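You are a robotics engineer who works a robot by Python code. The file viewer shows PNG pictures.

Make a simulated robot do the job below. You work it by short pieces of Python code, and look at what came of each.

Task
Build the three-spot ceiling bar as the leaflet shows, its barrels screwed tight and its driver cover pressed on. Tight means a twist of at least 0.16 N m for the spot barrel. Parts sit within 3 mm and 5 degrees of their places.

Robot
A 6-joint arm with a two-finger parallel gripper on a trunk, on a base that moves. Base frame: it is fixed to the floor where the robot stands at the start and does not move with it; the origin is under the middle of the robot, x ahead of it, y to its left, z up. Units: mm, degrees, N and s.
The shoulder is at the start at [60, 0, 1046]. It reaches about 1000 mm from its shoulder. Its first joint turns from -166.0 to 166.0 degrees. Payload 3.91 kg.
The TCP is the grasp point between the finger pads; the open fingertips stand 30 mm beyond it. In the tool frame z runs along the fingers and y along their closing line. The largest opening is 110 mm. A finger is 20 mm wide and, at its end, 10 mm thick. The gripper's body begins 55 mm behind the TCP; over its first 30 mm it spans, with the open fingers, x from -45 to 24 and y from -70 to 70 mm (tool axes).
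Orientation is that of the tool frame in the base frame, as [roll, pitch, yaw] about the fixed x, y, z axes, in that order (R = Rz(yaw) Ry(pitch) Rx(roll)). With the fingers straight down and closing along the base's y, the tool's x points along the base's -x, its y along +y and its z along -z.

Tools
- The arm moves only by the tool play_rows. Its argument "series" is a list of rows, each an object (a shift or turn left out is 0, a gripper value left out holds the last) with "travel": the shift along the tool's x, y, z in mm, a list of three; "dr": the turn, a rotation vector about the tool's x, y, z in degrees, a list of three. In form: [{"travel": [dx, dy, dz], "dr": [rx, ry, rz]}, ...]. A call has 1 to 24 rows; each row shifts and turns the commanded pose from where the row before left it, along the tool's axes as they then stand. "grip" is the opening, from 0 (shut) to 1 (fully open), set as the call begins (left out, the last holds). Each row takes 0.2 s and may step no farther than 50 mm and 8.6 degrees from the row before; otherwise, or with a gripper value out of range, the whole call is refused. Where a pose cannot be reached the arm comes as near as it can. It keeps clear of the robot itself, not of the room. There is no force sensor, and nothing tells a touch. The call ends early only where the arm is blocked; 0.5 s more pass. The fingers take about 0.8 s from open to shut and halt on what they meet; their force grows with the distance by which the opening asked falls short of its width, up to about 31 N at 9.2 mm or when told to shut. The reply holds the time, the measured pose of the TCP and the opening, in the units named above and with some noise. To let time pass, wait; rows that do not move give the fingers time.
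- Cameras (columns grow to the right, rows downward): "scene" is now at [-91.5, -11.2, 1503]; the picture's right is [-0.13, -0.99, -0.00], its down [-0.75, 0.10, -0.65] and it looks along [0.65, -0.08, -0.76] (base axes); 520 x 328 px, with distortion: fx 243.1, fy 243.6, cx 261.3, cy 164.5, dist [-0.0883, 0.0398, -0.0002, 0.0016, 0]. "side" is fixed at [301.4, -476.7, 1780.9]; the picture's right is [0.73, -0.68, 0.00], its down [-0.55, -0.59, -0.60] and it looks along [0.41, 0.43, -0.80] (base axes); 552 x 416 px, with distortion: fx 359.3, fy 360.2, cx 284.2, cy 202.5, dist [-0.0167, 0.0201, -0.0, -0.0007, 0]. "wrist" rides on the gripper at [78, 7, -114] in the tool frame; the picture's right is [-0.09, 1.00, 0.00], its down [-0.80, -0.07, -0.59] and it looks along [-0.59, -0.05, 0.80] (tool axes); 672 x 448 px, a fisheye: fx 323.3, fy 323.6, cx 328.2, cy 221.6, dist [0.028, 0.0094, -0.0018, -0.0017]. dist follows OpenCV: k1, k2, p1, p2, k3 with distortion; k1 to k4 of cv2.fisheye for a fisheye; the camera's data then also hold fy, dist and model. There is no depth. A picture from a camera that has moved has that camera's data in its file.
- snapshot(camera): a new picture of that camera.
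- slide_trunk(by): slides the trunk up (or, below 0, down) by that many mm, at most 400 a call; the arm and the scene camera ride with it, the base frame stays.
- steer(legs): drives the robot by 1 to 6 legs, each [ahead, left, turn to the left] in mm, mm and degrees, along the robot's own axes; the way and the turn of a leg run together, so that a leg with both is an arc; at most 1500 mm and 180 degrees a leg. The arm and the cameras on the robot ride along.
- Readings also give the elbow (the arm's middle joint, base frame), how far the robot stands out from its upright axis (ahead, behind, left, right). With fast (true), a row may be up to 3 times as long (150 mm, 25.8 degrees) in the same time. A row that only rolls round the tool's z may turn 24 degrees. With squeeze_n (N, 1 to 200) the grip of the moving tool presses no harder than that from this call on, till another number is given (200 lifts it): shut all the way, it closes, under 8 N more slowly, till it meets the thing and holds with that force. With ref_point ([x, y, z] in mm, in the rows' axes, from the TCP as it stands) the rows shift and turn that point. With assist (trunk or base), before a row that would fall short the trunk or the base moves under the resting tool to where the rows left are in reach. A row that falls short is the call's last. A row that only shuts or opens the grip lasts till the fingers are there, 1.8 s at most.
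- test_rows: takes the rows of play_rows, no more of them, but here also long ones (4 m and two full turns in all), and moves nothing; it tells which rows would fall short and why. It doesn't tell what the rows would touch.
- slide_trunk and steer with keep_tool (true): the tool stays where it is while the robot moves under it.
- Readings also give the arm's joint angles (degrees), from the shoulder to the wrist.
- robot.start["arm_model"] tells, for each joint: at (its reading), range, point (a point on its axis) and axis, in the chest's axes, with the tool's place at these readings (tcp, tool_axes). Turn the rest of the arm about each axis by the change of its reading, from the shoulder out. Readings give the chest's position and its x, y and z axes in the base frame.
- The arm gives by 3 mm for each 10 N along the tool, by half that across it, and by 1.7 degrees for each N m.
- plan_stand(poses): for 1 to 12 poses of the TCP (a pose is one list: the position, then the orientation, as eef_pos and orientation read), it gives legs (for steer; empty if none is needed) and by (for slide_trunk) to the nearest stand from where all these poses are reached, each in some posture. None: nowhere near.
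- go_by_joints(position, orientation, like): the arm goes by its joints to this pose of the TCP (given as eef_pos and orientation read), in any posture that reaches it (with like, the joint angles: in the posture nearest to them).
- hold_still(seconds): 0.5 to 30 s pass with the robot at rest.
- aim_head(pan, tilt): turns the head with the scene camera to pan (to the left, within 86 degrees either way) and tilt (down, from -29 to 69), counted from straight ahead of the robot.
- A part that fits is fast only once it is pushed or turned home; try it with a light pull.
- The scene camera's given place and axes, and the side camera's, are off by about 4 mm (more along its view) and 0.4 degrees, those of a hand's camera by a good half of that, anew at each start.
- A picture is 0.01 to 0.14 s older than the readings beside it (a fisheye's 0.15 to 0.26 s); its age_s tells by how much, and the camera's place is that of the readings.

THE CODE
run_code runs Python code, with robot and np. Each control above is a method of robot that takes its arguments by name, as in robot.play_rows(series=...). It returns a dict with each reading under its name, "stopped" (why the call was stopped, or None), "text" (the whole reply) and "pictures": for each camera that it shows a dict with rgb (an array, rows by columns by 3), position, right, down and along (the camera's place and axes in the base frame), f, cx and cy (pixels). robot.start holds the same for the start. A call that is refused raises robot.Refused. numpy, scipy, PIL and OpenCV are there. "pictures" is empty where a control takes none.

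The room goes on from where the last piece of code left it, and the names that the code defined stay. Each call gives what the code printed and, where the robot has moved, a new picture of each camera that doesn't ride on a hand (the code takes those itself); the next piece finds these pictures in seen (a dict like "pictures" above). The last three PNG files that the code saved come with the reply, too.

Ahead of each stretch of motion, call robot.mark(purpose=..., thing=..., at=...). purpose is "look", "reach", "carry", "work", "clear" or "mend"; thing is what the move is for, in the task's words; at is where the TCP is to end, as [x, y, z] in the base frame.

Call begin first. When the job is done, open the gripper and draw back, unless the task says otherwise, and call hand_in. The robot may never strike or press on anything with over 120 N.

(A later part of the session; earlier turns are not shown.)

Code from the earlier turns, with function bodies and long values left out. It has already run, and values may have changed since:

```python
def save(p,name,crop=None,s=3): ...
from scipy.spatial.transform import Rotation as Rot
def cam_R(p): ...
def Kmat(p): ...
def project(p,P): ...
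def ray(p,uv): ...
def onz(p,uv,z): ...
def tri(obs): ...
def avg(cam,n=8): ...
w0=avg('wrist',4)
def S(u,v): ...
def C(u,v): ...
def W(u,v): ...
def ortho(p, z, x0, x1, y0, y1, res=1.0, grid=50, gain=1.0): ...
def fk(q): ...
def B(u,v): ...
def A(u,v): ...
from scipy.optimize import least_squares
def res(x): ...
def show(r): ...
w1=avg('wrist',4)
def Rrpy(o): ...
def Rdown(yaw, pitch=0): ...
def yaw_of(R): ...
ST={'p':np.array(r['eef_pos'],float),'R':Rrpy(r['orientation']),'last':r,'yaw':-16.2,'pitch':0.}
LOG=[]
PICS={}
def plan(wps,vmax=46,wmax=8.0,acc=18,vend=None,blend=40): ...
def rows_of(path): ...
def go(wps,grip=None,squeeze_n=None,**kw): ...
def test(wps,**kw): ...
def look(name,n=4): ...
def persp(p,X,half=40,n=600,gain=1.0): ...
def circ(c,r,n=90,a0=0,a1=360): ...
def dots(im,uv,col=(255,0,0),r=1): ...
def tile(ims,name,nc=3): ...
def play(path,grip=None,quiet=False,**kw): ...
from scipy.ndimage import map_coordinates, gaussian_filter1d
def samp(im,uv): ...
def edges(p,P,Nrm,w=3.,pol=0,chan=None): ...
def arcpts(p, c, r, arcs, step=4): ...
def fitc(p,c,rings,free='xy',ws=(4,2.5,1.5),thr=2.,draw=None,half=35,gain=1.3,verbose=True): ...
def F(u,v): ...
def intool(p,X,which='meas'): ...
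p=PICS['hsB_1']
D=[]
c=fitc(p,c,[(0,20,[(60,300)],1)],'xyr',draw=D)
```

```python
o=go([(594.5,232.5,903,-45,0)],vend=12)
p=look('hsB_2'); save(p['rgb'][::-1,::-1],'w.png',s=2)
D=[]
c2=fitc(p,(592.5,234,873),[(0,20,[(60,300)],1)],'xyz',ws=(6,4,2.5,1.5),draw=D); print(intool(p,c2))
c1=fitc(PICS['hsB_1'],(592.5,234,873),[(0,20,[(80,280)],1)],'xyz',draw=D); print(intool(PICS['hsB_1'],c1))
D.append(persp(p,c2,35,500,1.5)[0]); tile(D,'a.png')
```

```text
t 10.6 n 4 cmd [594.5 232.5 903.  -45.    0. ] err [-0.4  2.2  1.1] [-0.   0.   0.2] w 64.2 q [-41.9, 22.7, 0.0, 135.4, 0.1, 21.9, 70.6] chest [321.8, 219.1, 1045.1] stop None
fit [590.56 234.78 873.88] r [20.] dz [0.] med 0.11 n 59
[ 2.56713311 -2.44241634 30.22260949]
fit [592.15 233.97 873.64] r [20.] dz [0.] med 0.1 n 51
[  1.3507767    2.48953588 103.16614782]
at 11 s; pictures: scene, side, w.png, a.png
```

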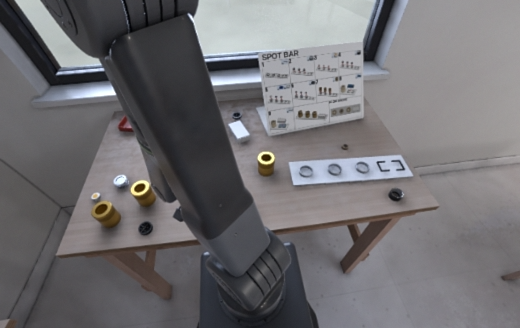

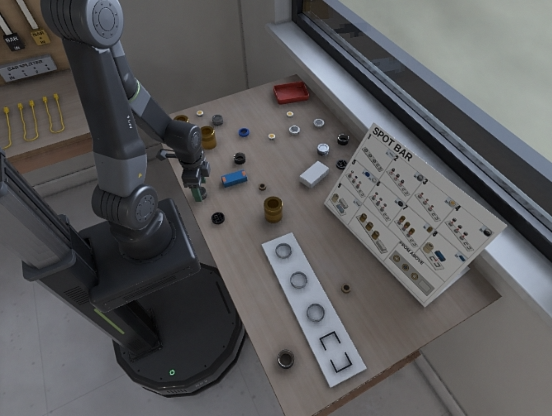

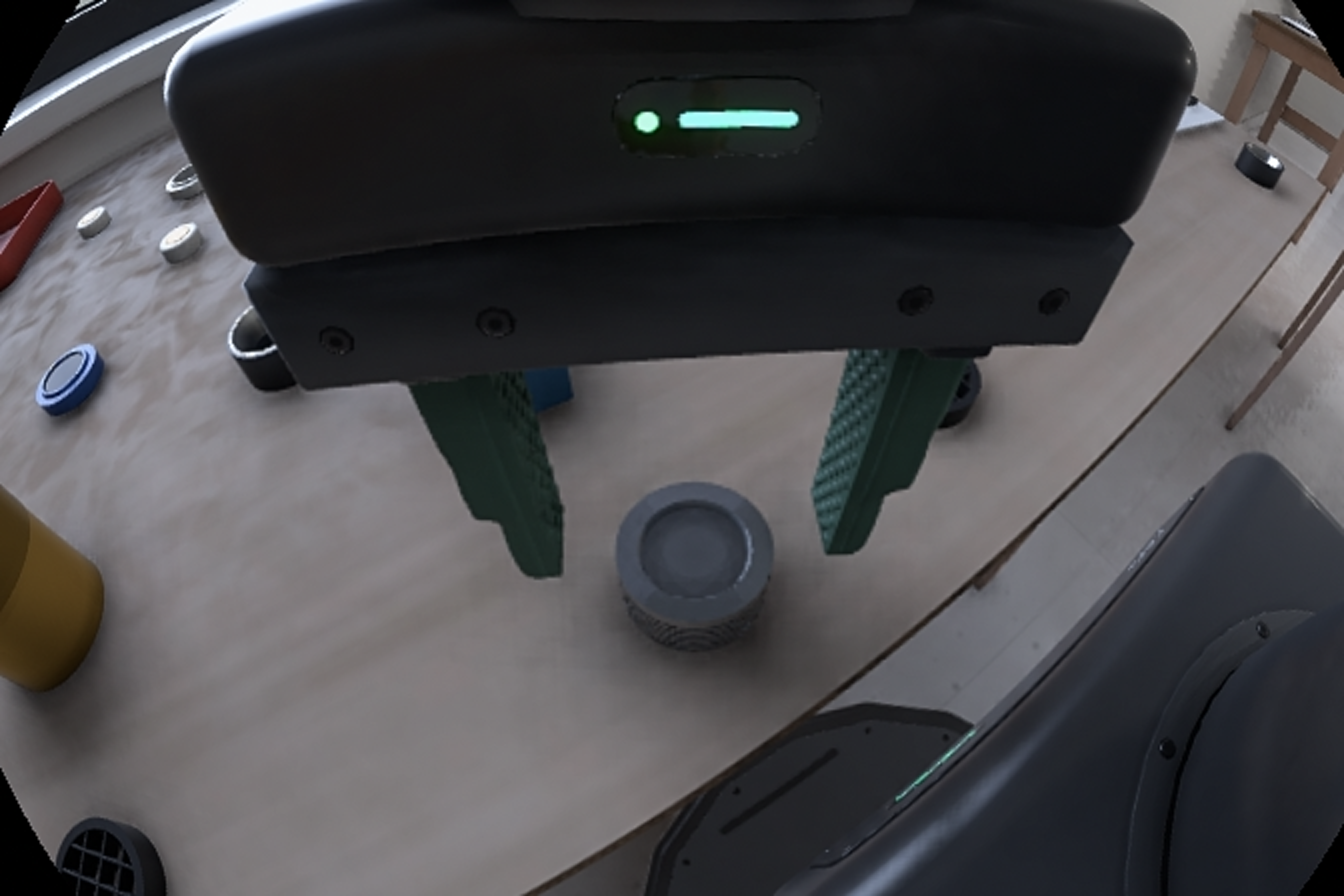

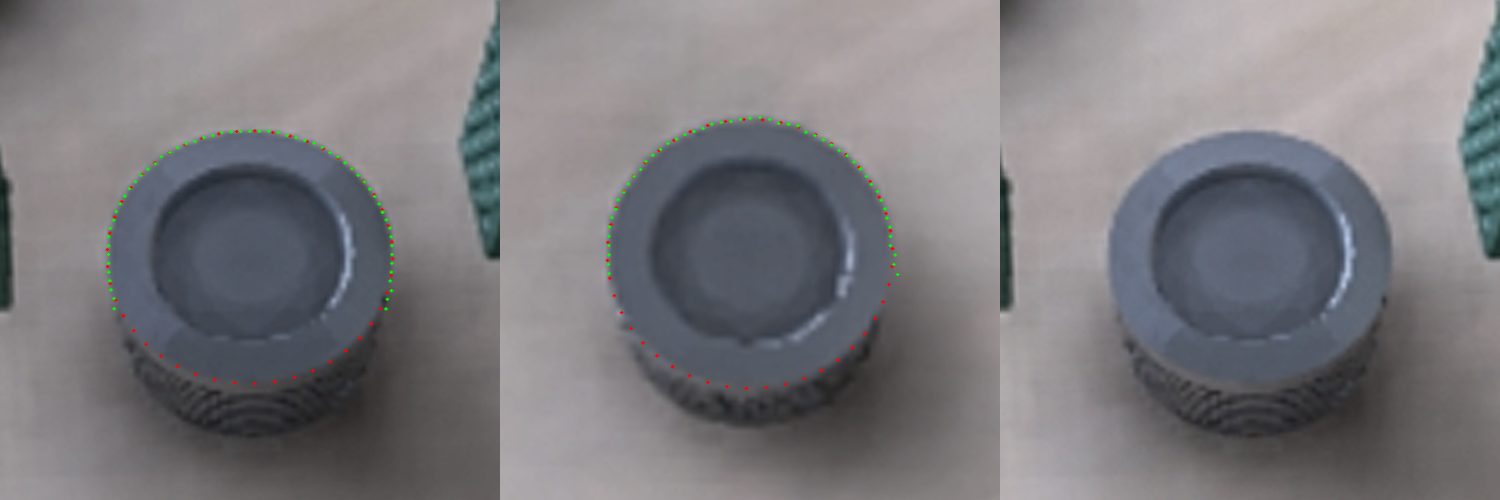

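```python
w0['meas']=(np.array(robot.start['eef_pos']),Rrpy(robot.start['orientation'])); w0['cmd']=w0['meas']; PICS['w0']=w0
for k,p in PICS.items():
    t,R=p['meas']; print(k,intool(p,p['position']).round(2),(cam_R(p)@R).round(4).ravel())
for k,c in (('hsB_1',c1),('hsB_2',c2)):
    p=PICS[k]; print(k,((c-p['position'])@cam_R(p).T).round(2))
p=PICS['hsB_2']
save(p['rgb'],'a.png',(220,150,300,240),10)
save(p['rgb'],'b.png',(370,140,450,230),10)
save(np.hstack([w1['rgb'][150:240,170:250],w1['rgb'][140:230,415:495]]),'c.png',None,10)
```

```text
w1 [  78.29    8.18 -114.9 ] [-0.0888  0.996  -0.0011 -0.802  -0.0722 -0.5929 -0.5907 -0.0518  0.8052]
leaf [  77.43    7.49 -115.47] [-8.640e-02  9.963e-01 -8.000e-04 -8.015e-01 -7.010e-02 -5.939e-01
 -5.918e-01 -5.060e-02  8.045e-01]
hsB_1 [  77.98    7.96 -113.27] [-8.950e-02  9.960e-01 -4.000e-04 -8.015e-01 -7.220e-02 -5.938e-01
 -5.913e-01 -5.280e-02  8.047e-01]
hsB_2 [  78.25    6.57 -113.6 ] [-9.060e-02  9.959e-01  4.000e-04 -8.013e-01 -7.270e-02 -5.938e-01
 -5.915e-01 -5.400e-02  8.046e-01]
w0 [  76.9     6.2  -114.23] [-8.830e-02  9.961e-01  2.000e-04 -8.025e-01 -7.100e-02 -5.924e-01
 -5.900e-01 -5.240e-02  8.057e-01]
hsB_1 [  1.32 -66.7  219.77]
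hsB_2 [ -2.06 -24.1  160.97]
at 11 s; pictures: a.png, b.png, c.png
```

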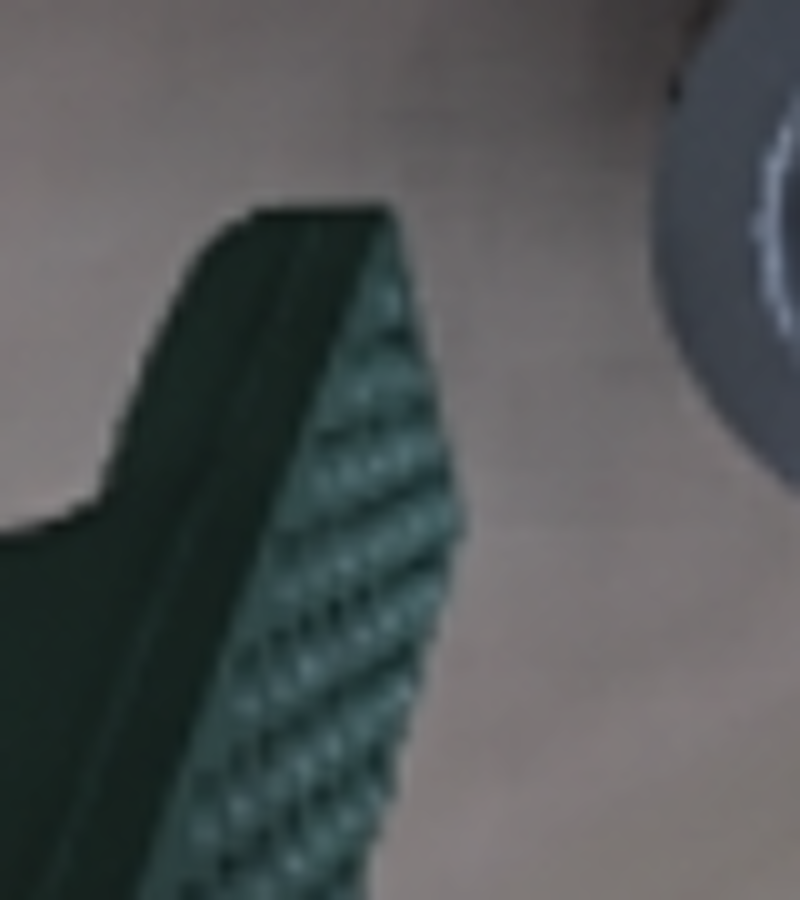

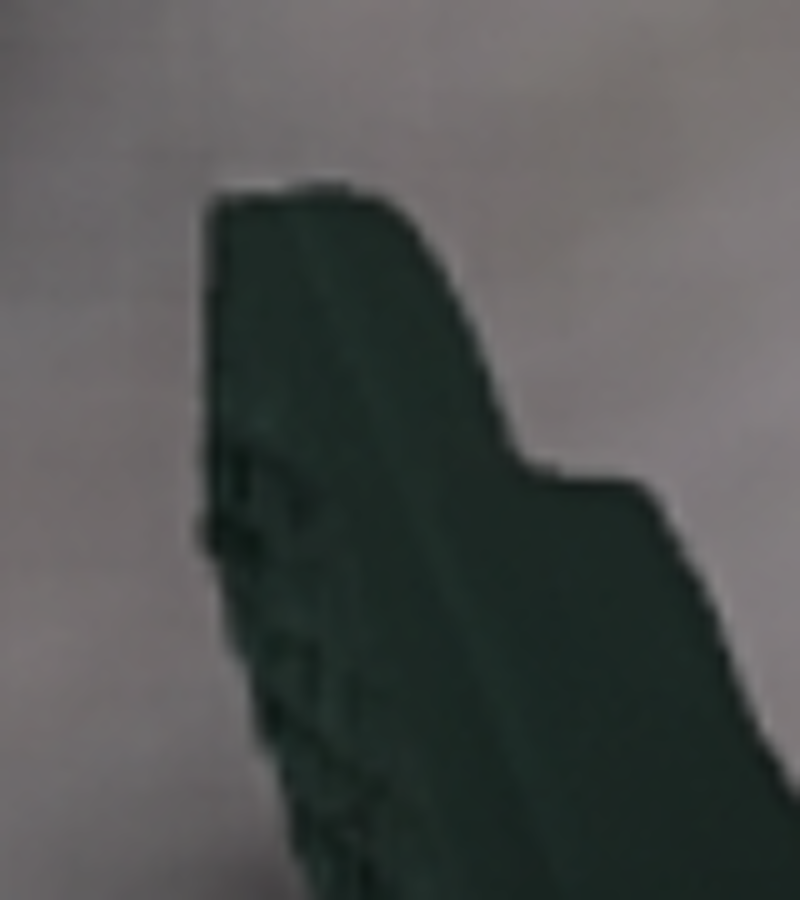

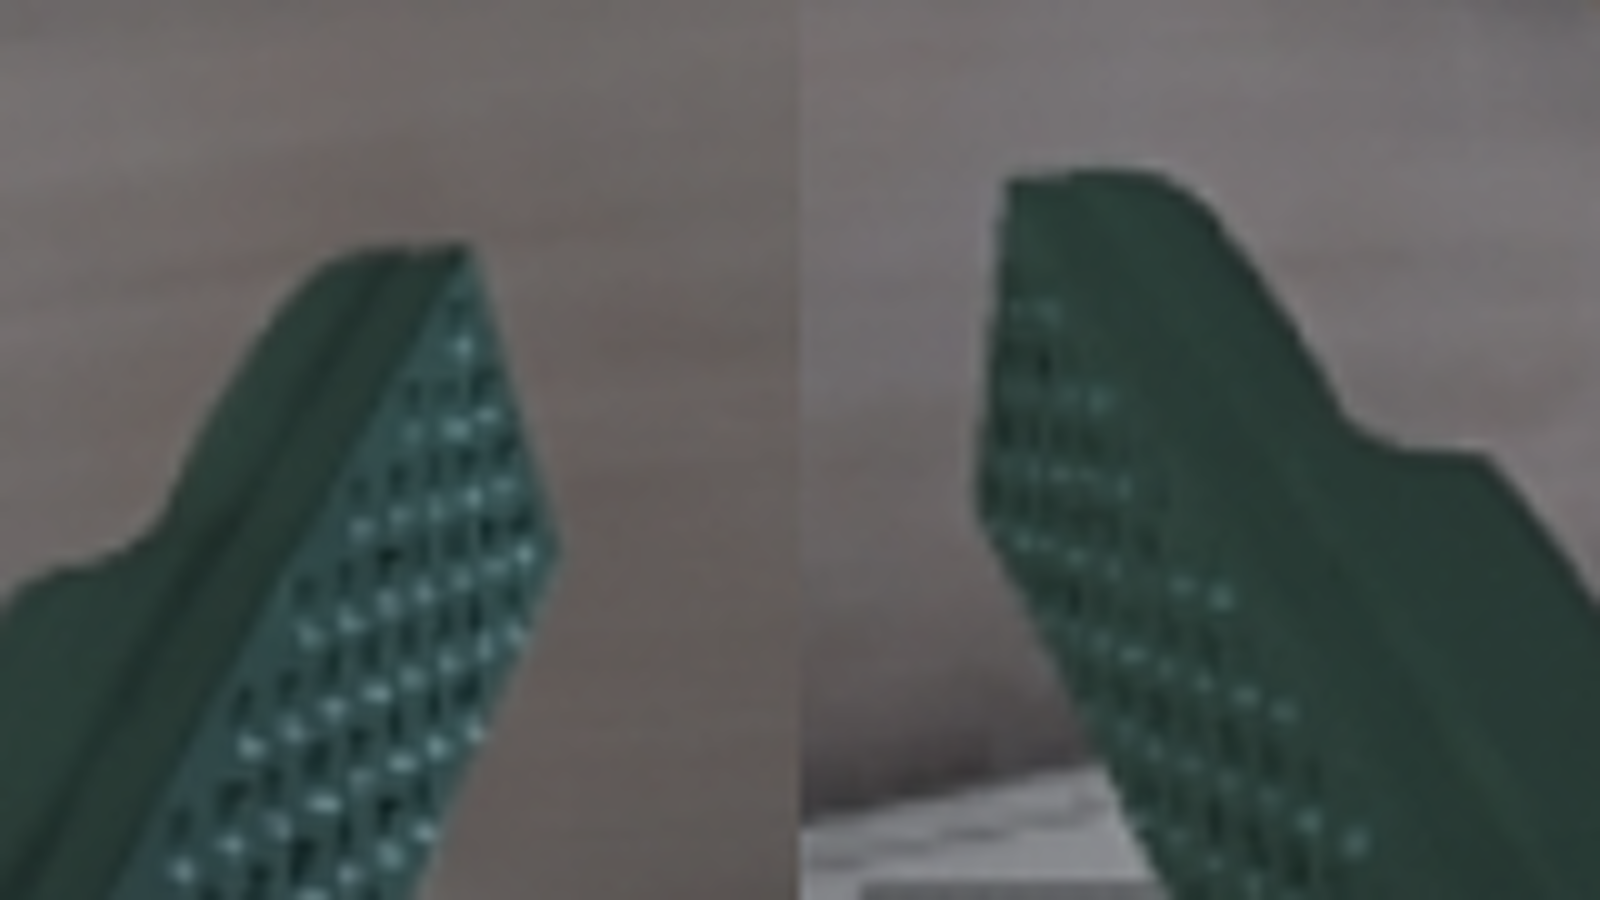

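```python
Rc0=Rot.from_matrix([ (cam_R(p)@p['meas'][1]) for p in PICS.values()]).mean().as_matrix()
tc0=np.mean([intool(p,p['position']) for p in PICS.values()],0); print(Rc0.round(4),tc0)
def toolcam(p,tc,Rc):
    q=dict(p); q['position']=np.array(tc,float); q['right'],q['down'],q['along']=Rc; return q
FUV=np.array([(258.35,169.95),(266.15,202.05),(390.15,158.75),(389.55,193.05),(216.55,173.75),(225.55,204.25),(435.05,157.35),(432.15,191.05)])
def fpts(hw,e=0): return np.array([(sx*hw,sy*(w/2+e),30) for w in (64.2,110) for sy in (-1,1) for sx in (1,-1)])
print((project(toolcam(w1,tc0,Rc0),fpts(10))-FUV).round(1))
s=least_squares(lambda x:(project(toolcam(w1,x[:3],Rc0),fpts(x[3]))-FUV).ravel(),np.r_[tc0,10]); print(s.x.round(2),s.fun.round(1))
s=least_squares(lambda x:(project(toolcam(w1,x[:3],Rc0),fpts(x[3],x[4]))-FUV).ravel(),np.r_[tc0,10,0]); print(s.x.round(2),s.fun.round(1))
s=least_squares(lambda x:np.r_[(project(toolcam(w1,x[:3],Rc0@Rot.from_rotvec(x[5:8],degrees=True).as_matrix()),fpts(x[3],x[4]))-FUV).ravel()/.4,x[5:8]/.25,(x[:3]-tc0)/2],np.r_[tc0,10,0,0,0,0]); print(s.x.round(2),s.fun.round(1))
```

```text
[[-8.870e-02  9.961e-01 -4.000e-04]
 [-8.018e-01 -7.160e-02 -5.933e-01]
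 [-5.910e-01 -5.230e-02  8.049e-01]] [  77.77164661    7.27938009 -114.29601942]
[[ 3.4 -5.2]
 [ 2.9 -3.8]
 [ 0.5 -4.5]
 [ 0.7 -4. ]
 [ 2.8 -4.3]
 [ 3.2 -2.4]
 [ 0.3 -5.3]
 [ 0.2 -4.6]]
[  78.3     8.28 -110.9     9.59] [ 0.6 -0.3  0.1  0.  -0.4  0.3 -0.2 -0.3 -0.4  0.7  0.   1.4  0.2 -0.6
  0.  -1. ]
[  79.31    8.39 -112.71    9.72    0.59] [ 0.3 -0.3 -0.2  0.  -0.   0.3  0.2 -0.3 -0.2  0.6  0.2  1.4 -0.1 -0.6
 -0.2 -1. ]
[ 7.9190e+01  8.6100e+00 -1.1289e+02  9.7200e+00  6.2000e-01 -2.1000e-01
 -8.0000e-02  2.3000e-01] [ 0.8 -1.5 -0.8 -0.7  0.2  1.4  0.3 -0.  -0.3  0.1  0.3  2.1  0.1 -0.2
 -0.5 -1.2 -0.8 -0.3  0.9  0.7  0.7  0.7]
at 11 s; pictures: none, as the robot has not moved
```

```python
CAL={'tc':np.array([79.1,8.6,-112.5]),'Rc':Rc0@Rot.from_rotvec([-.21,-.08,.23],degrees=True).as_matrix()}
def my(p):
    if isinstance(p,str): p=PICS[p]
    t,R=p['cmd']; q=dict(p); q['position']=t+R@CAL['tc']; q['right'],q['down'],q['along']=CAL['Rc']@R.T; return q
def intool(p,X,which='cmd'):
    t,R=p[which]; return (np.array(X)-t)@R
p=my('hsB_2'); D=[]
c=fitc(p,(590,234,872),[(0,20,[(70,290)],1),(-24,20,[(-45,45)],1)],'xyzh',ws=(5,3,2,1.5),draw=D); print(intool(p,c))
fitc(p,c,[(0,14,[(100,260)],1)],'xyr',draw=D)
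q=my('hsB_1')
c1=fitc(q,(593,232,870),[(0,20,[(80,280)],1)],'xyz',draw=D)
fitc(q,(784,268,868),[(0,20,[(100,260)],0),(-22,20,[(-70,70)],1)],'xyzh',draw=D)
cb=fitc(q,(755,405,915),[(0,27,[(100,260)],0,(1,0,-1)),(-65,27,[(-70,70)],0,(1,0,-1))],'xyrh',ws=(6,4,2,1.5),draw=D,half=55)
tile(D,'a.png')
```

```text
fit [591.69 234.73 871.45] r [20. 20.] dz [  0.   -22.25] med 0.11 n 77
[ 3.56203807 -0.41314624 31.54859548]
fit [592.46 234.31 871.45] r [13.47] dz [0.] med 0.19 n 41
fit [592.91 232.85 870.77] r [20.] dz [0.] med 0.1 n 50
fit [817.19 264.34 834.92] r [20. 20.] dz [  0.   -25.04] med 0.17 n 77
fit [746.84 404.59 915.  ] r [26.49 26.44] dz [  0.  -62.2] med 0.09 n 77
at 11 s; pictures: a.png
```

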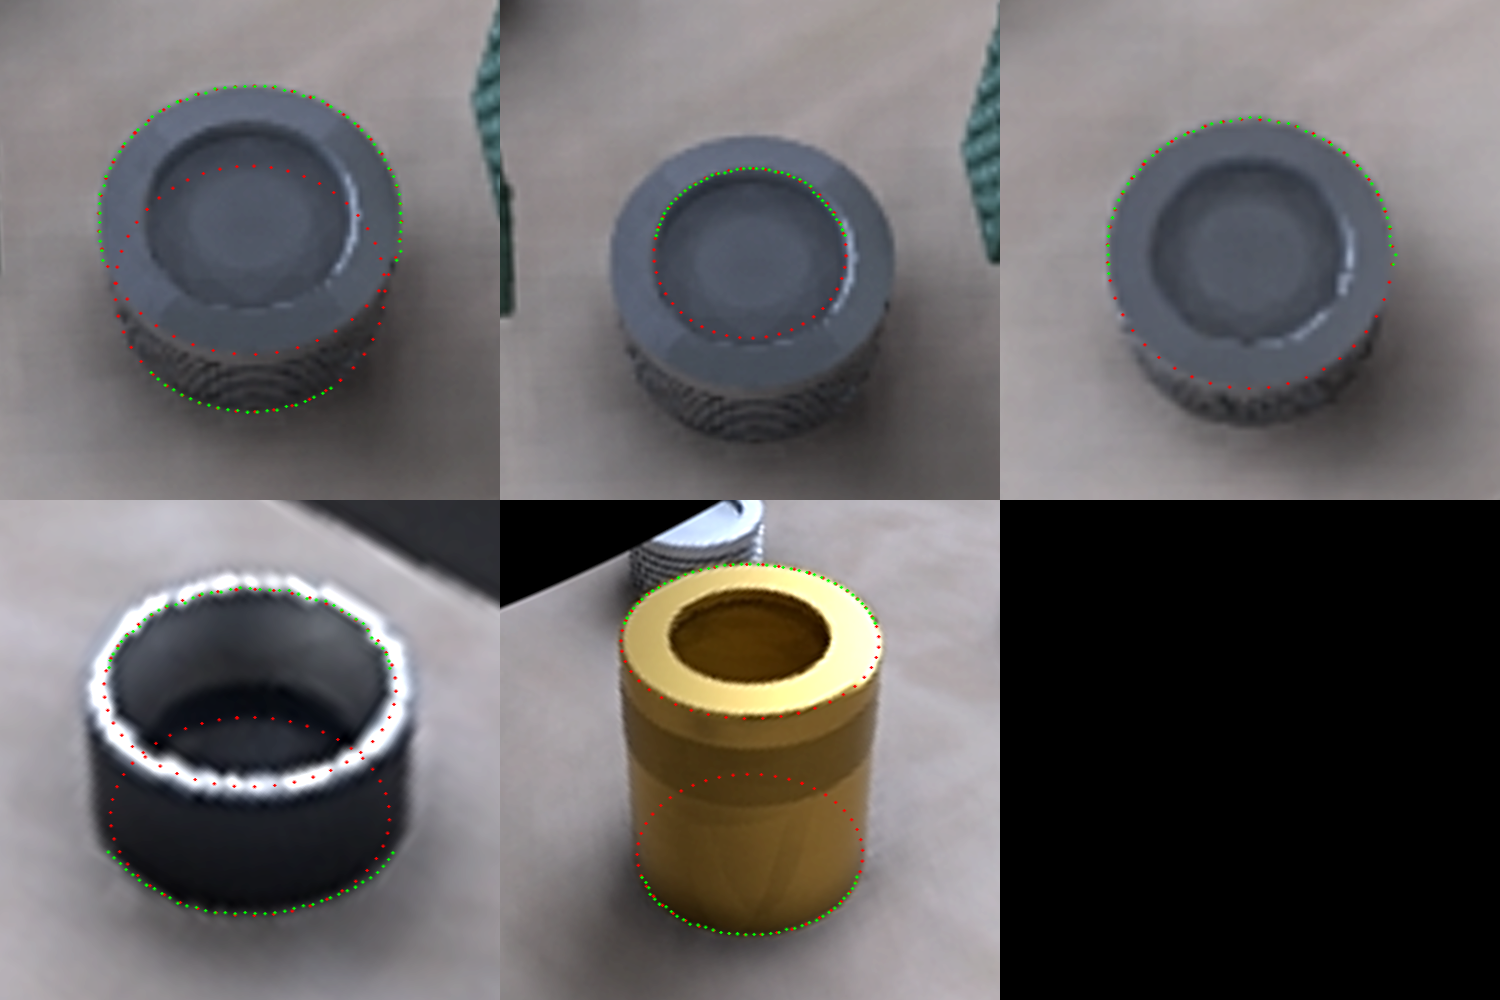

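```python
def here(): return np.r_[ST['p'],ST['yaw'],ST['pitch']]
def grip(w,sq=None,n=1):
    kw={} if sq is None else {'squeeze_n':sq}
    return play([here()]*n,grip=w,**kw)
go([(591.9,234.5,888.5,-45,0)],vend=8)
o=grip(0,20)
p=look('hsB_3'); p=my(p); D=[]
c=fitc(p,(591.9,234.5,871.4),[(0,20,[(125,235)],1)],'xy',draw=D); print(intool(p,c))
tile(D,'a.png',1)
save(p['rgb'][::-1,::-1],'w.png',s=2)
```

```text
t 11.4 n 2 cmd [591.9 234.5 888.5 -45.    0. ] err [-0.1  2.2  0.5] [-0.   0.   0.2] w 64.2 q [-42.8, 26.5, 0.0, 136.3, 0.1, 17.2, 71.5] chest [321.9, 219.2, 1045.1] stop None
t 13.5 n 1 cmd [591.9 234.5 888.5 -45.    0. ] err [-1.1  3.  -0.6] [-0.07  0.07 -0.  ] w 39.3 q [-43.1, 26.3, 0.0, 136.5, -0.2, 17.3, 72.1] chest [322.0, 219.2, 1045.2] stop None
fit [592.13 234.33 871.4 ] r [20.] dz [0.] med 0.11 n 28
[-0.28603453  0.04111627 17.1       ]
at 13 s; pictures: scene, side, a.png, w.png
```

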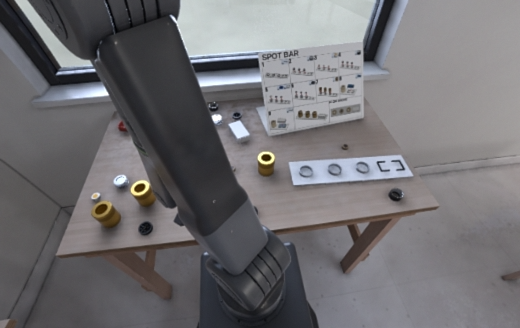

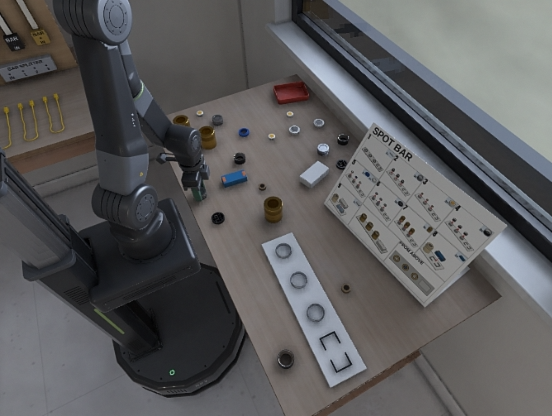

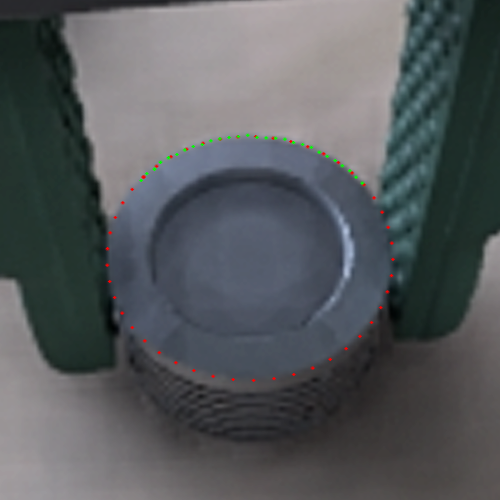

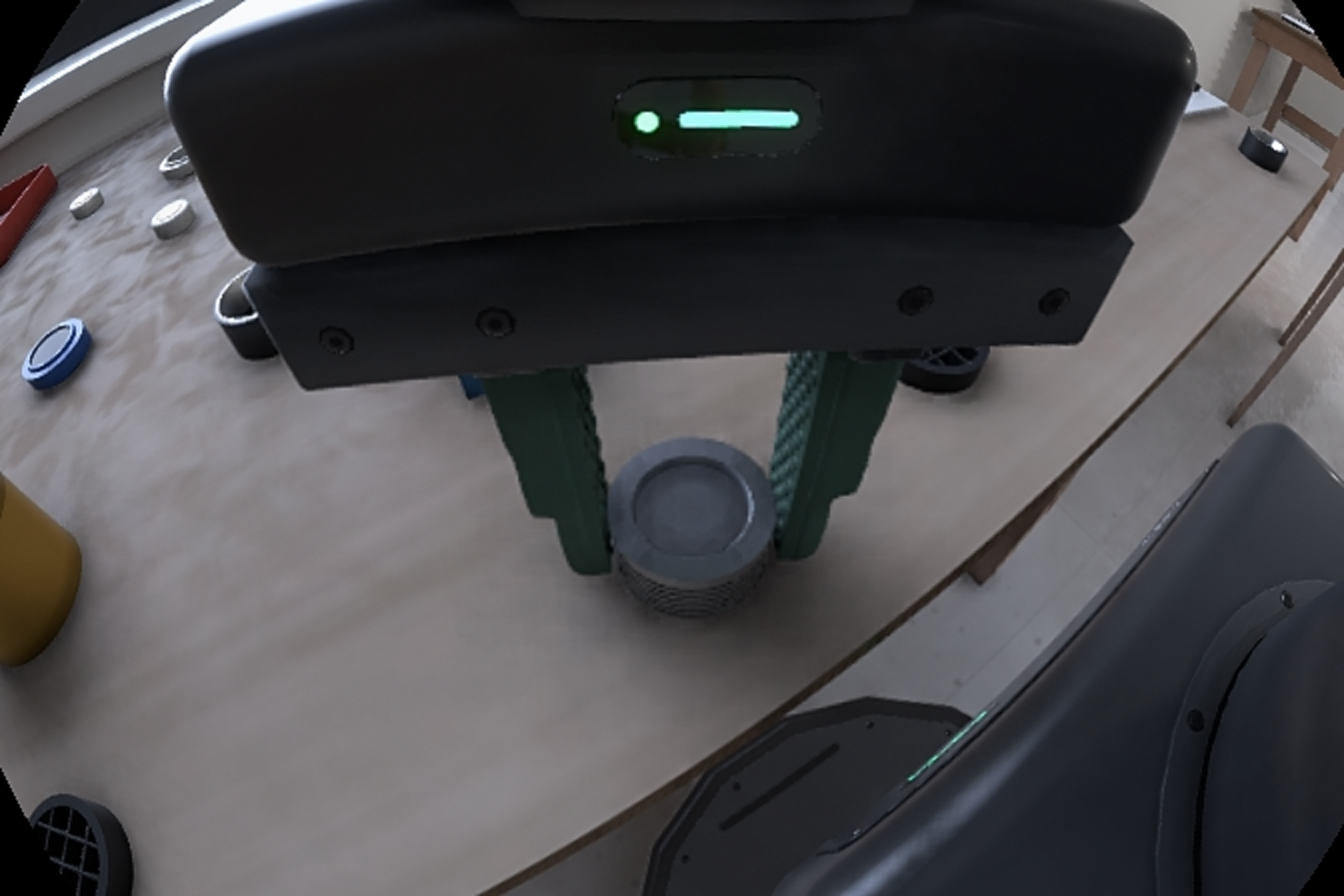

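```python
q=my('w1')
for nm,uv in (('s1',W(823,194)),('s2',W(666,196)),('s3',W(509,206))): print(nm,onz(q,uv,858).round(1))
print(onz(q,[W(269,168),W(304,298),W(887,263),W(901,120)],855.5).round(1))
robot.mark(purpose='carry',thing='heat sink 1',at=[645,-103,895])
go([(592,234.5,935,-45,0),(630,20,950,-22,0),(655,-62,935,-18.3,0)],blend=[30,60])
p=my(look('s1_1')); save(p['rgb'][::-1,::-1],'w.png',s=2)
tile([persp(p,(645,-103,858),35,500,1.2)[0],persp(p,(614,-198,858),35,500,1.2)[0],persp(p,(583,-293,858),35,500,1.2)[0]],'a.png')
```

```text
s1 [[ 645.8 -103.8  858. ]]
s2 [[ 614.2 -198.9  858. ]]
s3 [[ 582.  -294.2  858. ]]
[[ 481.3 -437.8  855.5]
 [ 575.9 -470.1  855.5]
 [ 707.2  -72.5  855.5]
 [ 614.   -41.3  855.5]]
t 16.5 n 10 cmd [655.  -62.  935.  -18.3   0. ] err [-0.2  2.7  1.1] [0.28 0.22 0.2 ] w 39.3 q [17.3, 30.1, 0.0, 108.2, 0.1, 41.9, -15.4] chest [321.7, 218.3, 1046.1] stop None
at 17 s; pictures: scene, side, w.png, a.png
```

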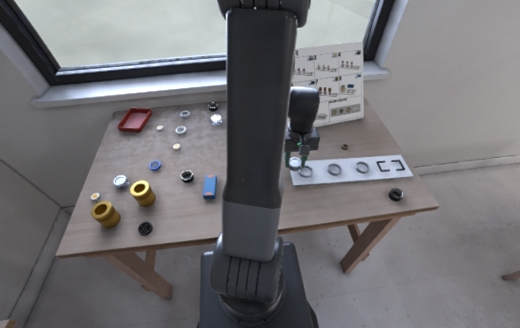

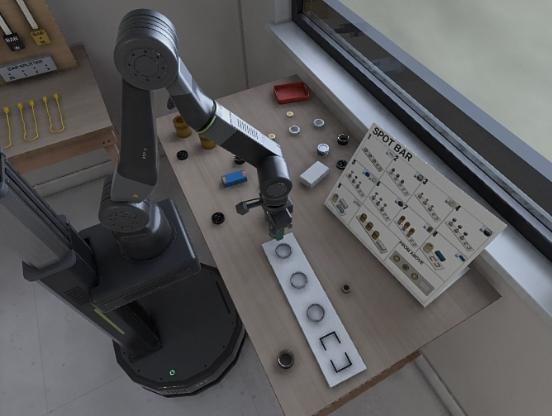

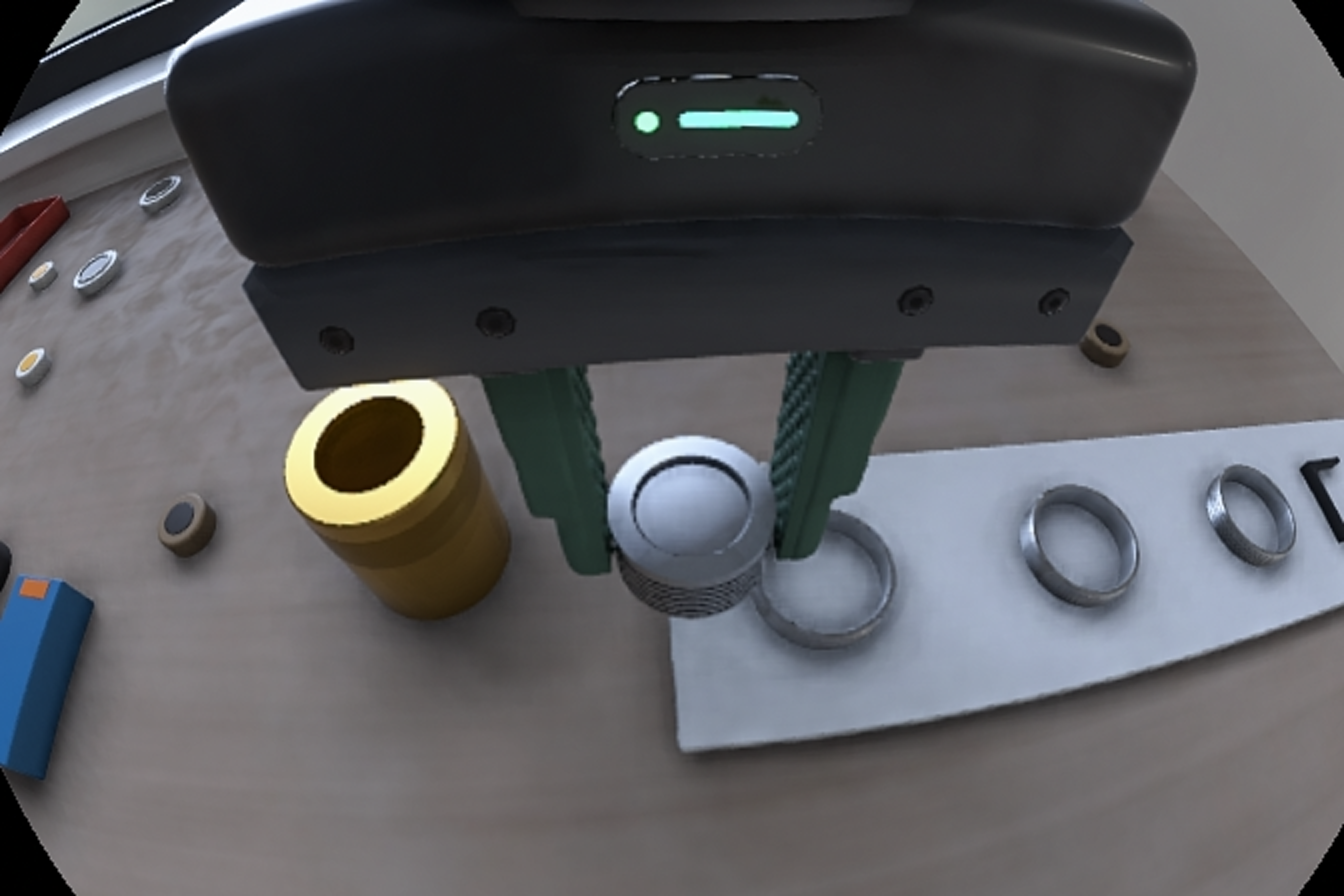

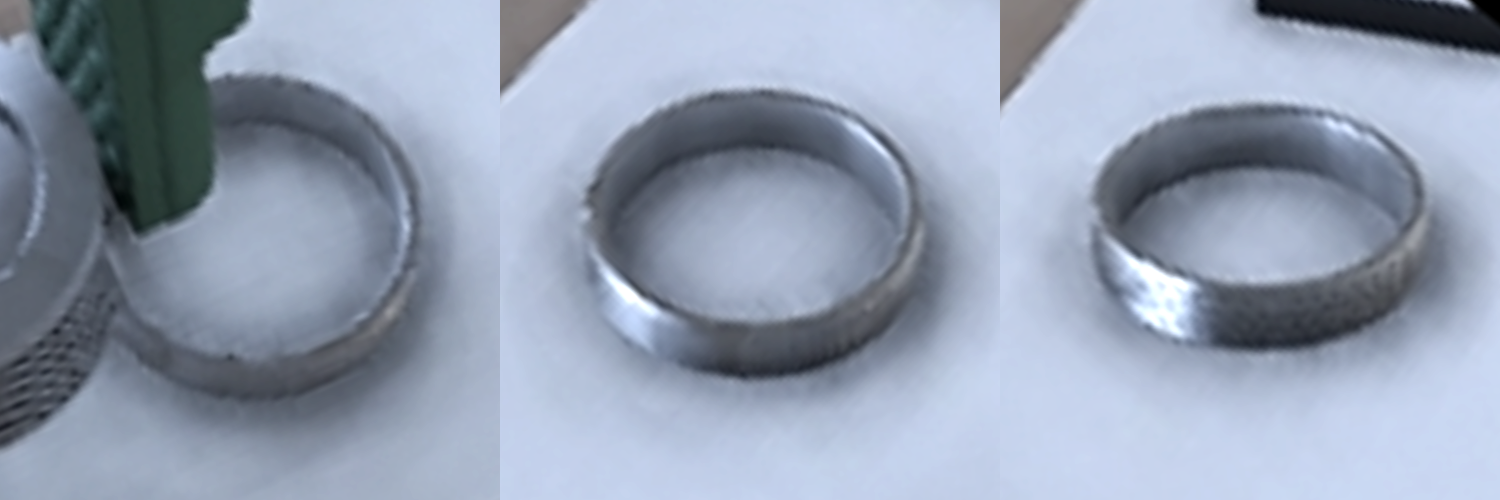

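```python
p=my('s1_1'); D=[]
def collar(p,c,free='xyrh',a1=[(120,240)],a2=[(-60,60)],a3=[(-60,60)],a4=[(130,230)],ws=(3,2,1.5),draw=None,ro=23.2,ri=21.2,h=10):
    return fitc(p,c,[(0,ro,a1,1),(0,ri,a2,-1),(-h,ro,a3,1),(-h,ri,a4,-1)],free,ws=ws,draw=draw)
for z in (865,):
    a=collar(p,(644.5,-104.5,z),'xyrh',a1=[(100,185)],a2=[(-50,70)],a3=[(-45,70)],a4=[(110,185)],draw=D)
    b=collar(p,(613.5,-199,z),'xyrh',draw=D)
    c=collar(p,(582,-294,z),'xyrh',draw=D)
    print(np.linalg.norm(a-b),np.linalg.norm(b-c))
tile(D,'a.png')
print(tri([(my('w1'),W(901,120)),(p,F(680,750))]))
cc=fitc(p,(708,10,912),[(0,26.5,[(-100,100)],-1),(0,16,[(0,356)],1)],'xyr',ws=(8,5,2,1.5))
cc=fitc(my('w1'),(708,10,912),[(0,26.5,[(100,260)],0,(1,0,-1)),(0,16,[(0,356)],1)],'xyr',ws=(5,2,1.5))
```

```text
fit [ 645.57 -104.4   865.  ] r [23.25 21.26 23.58 20.27] dz [ 0.    0.61 -8.34 -8.88] med 0.11 n 99
fit [ 613.81 -200.38  865.  ] r [23.19 20.7  23.42 20.2 ] dz [ 0.   -0.86 -9.3  -9.38] med 0.09 n 112
fit [ 581.61 -297.48  865.  ] r [23.03 20.18 23.54 19.46] dz [  0.    -1.42 -10.07  -9.27] med 0.1 n 114
101.0949426631666 102.30329362111546
(array([614.14896961, -41.32251861, 855.56687832]), [array([0. , 0.1]), array([-0.1, -0.3])])
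fit [712.53  13.41 912.  ] r [27.   17.21] dz [0. 0.] med 0.1 n 141
fit [711.15  12.55 912.  ] r [26.93 17.01] dz [0. 0.] med 0.1 n 131
at 17 s; pictures: a.png
```

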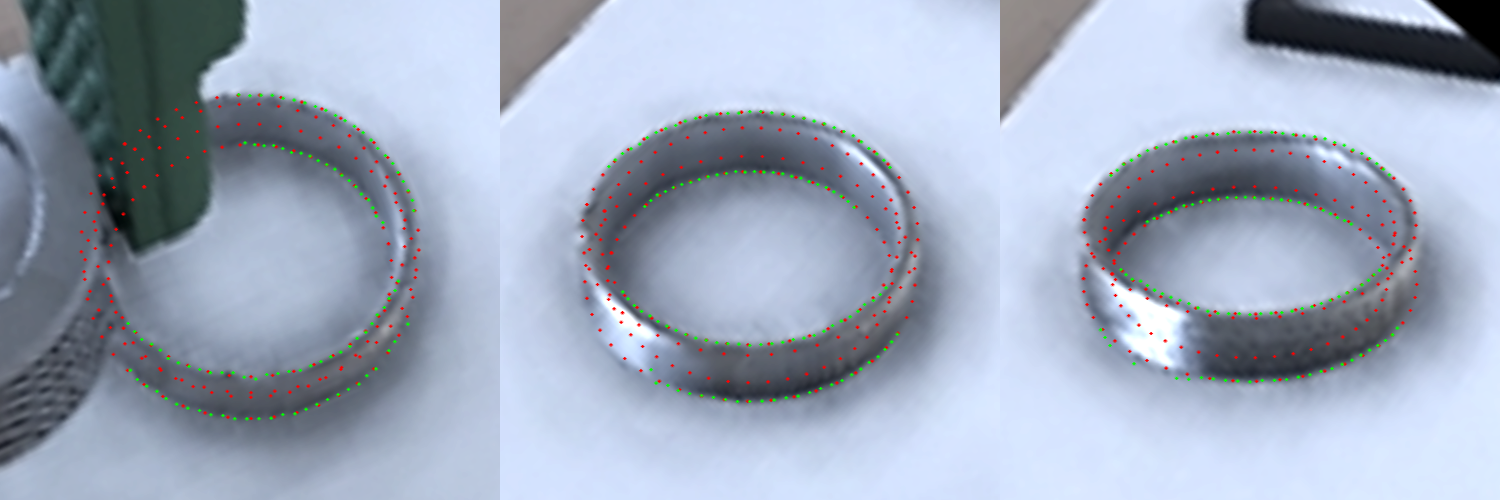

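```python
go([(647,-98,922,-18.3,0),(645.2,-104.0,912,-18.3,0)],vend=10,blend=15)
p=my(look('s1_2')); save(p['rgb'][::-1,::-1],'w.png',s=2)
D=[]
a=fitc(p,(645.3,-104,866),[(-10,23.3,[(-60,60)],1)],'xy',draw=D,ws=(3,2,1.5))
b=collar(p,(613.8,-199.8,866),'xyrh',draw=D)
h=fitc(p,ST['p']+[0,0,-17.1],[(0,20,[(125,235)],0),(-22.2,20,[(-45,45)],1)],'xy',draw=D); print(intool(p,h))
tile(D,'a.png')
```

```text
t 17.7 n 4 cmd [ 645.2 -104.   912.   -18.3    0. ] err [-0.7  2.9  0.5] [0.28 0.22 0.2 ] w 39.3 q [23.3, 35.0, 0.0, 105.1, 0.1, 40.2, -21.4] chest [321.7, 218.0, 1046.2] stop None
fit [ 645.74 -105.52  866.  ] r [23.3] dz [-10.] med 0.1 n 24
fit [ 613.92 -198.95  866.  ] r [22.98 20.09 23.29 19.77] dz [ 0.   -1.02 -8.33 -8.68] med 0.09 n 116
fit [ 646.02 -104.15  894.9 ] r [20. 20.] dz [  0.  -22.2] med 0.27 n 43
[-0.82773971  0.11372101 17.1       ]
at 18 s; pictures: scene, side, w.png, a.png
```

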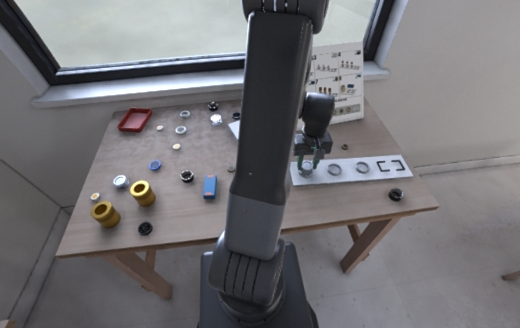

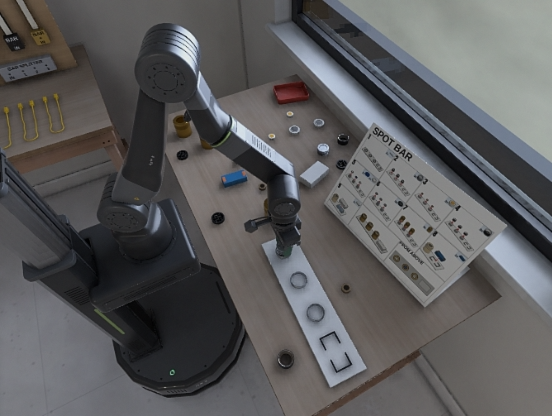

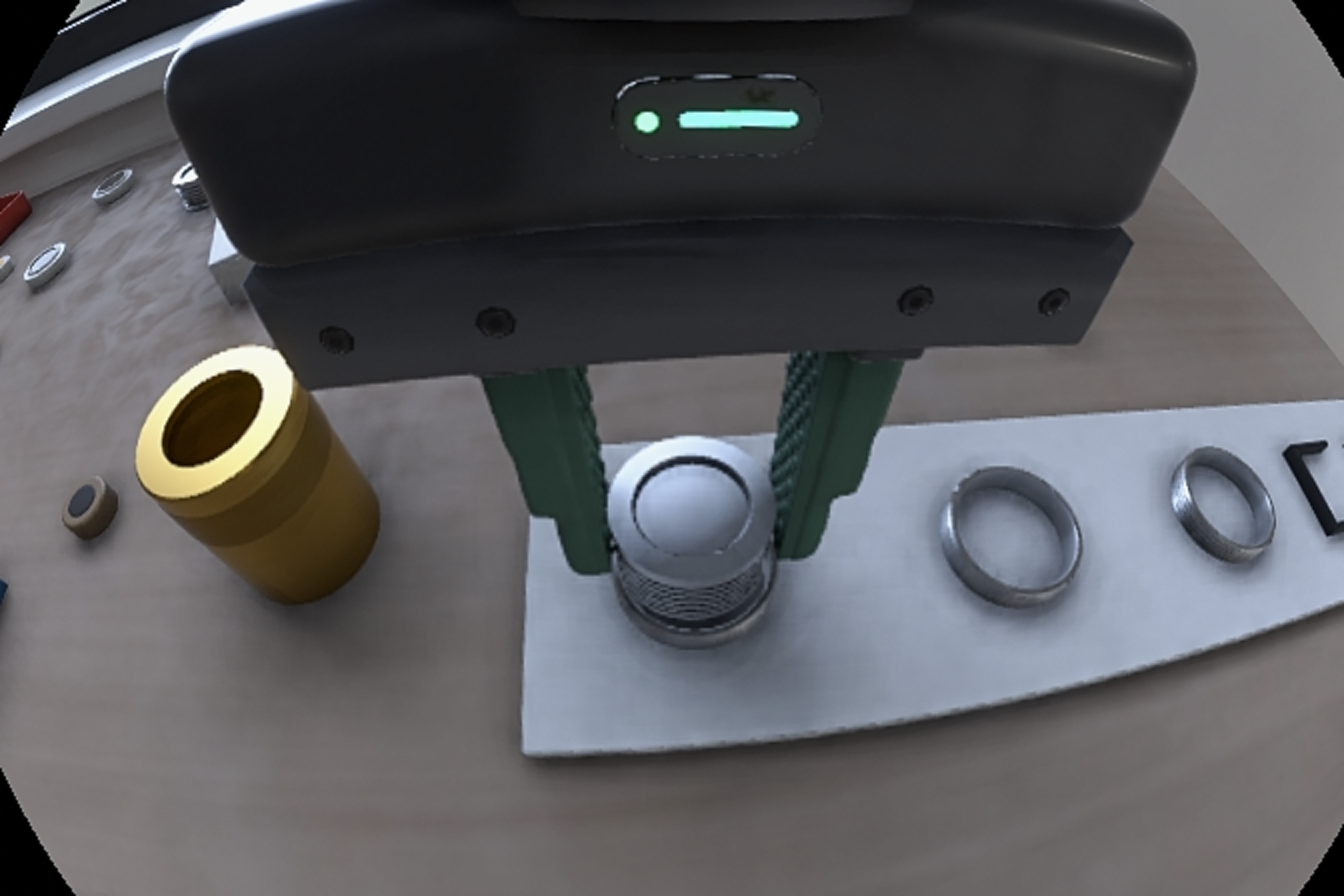

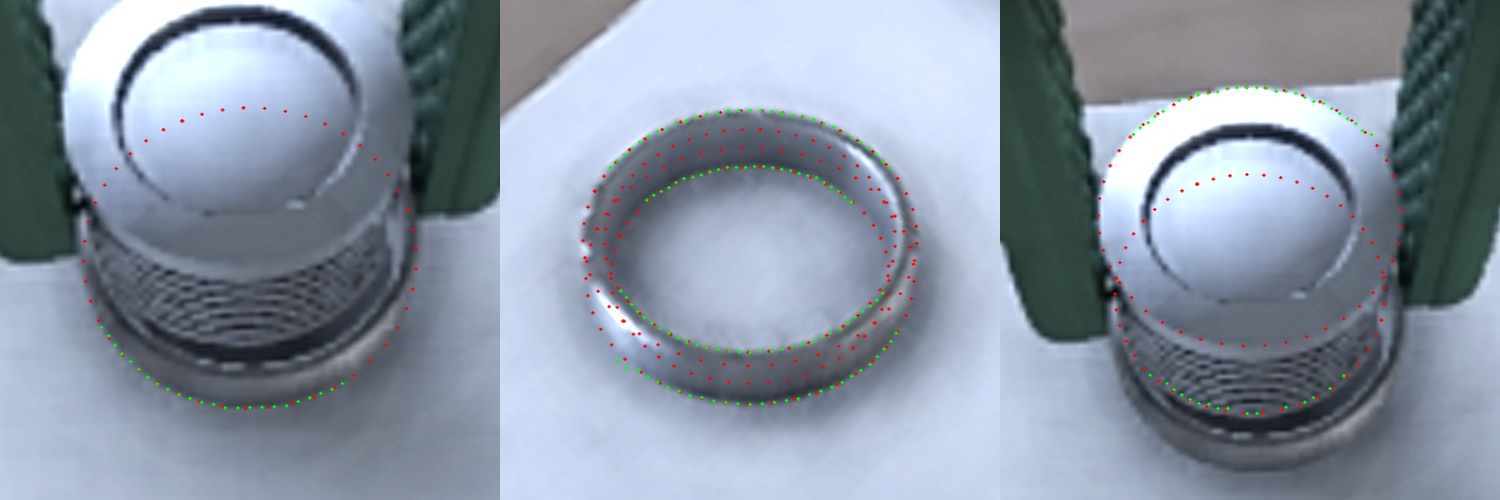

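```python
go([(645.1,-104.7,896.6,-18.3,0)],vend=4,acc=6)
p=my(look('s1_3')); 
D=[]
a=fitc(p,(645.3,-104.5,866),[(-10,23.3,[(-60,60)],1)],'xy',draw=D,ws=(3,2,1.5))
b=collar(p,(613.8,-199.8,866),'xyrh',draw=D)
h=fitc(p,ST['p']+[0,0,-17.1],[(0,20,[(125,235)],0)],'xy',draw=D); print(intool(p,h))
tile(D,'a.png')
```

```text
t 18.7 n 3 cmd [ 645.1 -104.7  896.6  -18.3    0. ] err [ 0.   1.9 -0.4] [0.28 0.22 0.2 ] w 39.3 q [23.4, 37.1, 0.0, 105.4, 0.2, 37.7, -21.6] chest [321.9, 218.2, 1046.2] stop None
fit [ 644.93 -103.96  866.  ] r [23.3] dz [-10.] med 0.12 n 25
fit [ 613.28 -197.5   866.  ] r [22.45 20.74 23.35 20.08] dz [ 0.   -0.73 -8.89 -9.72] med 0.1 n 112
fit [ 645.8  -104.74  879.5 ] r [20.] dz [0.] med 0.11 n 28
[-0.67374083  0.17832293 17.1       ]
at 19 s; pictures: scene, side, a.png
```

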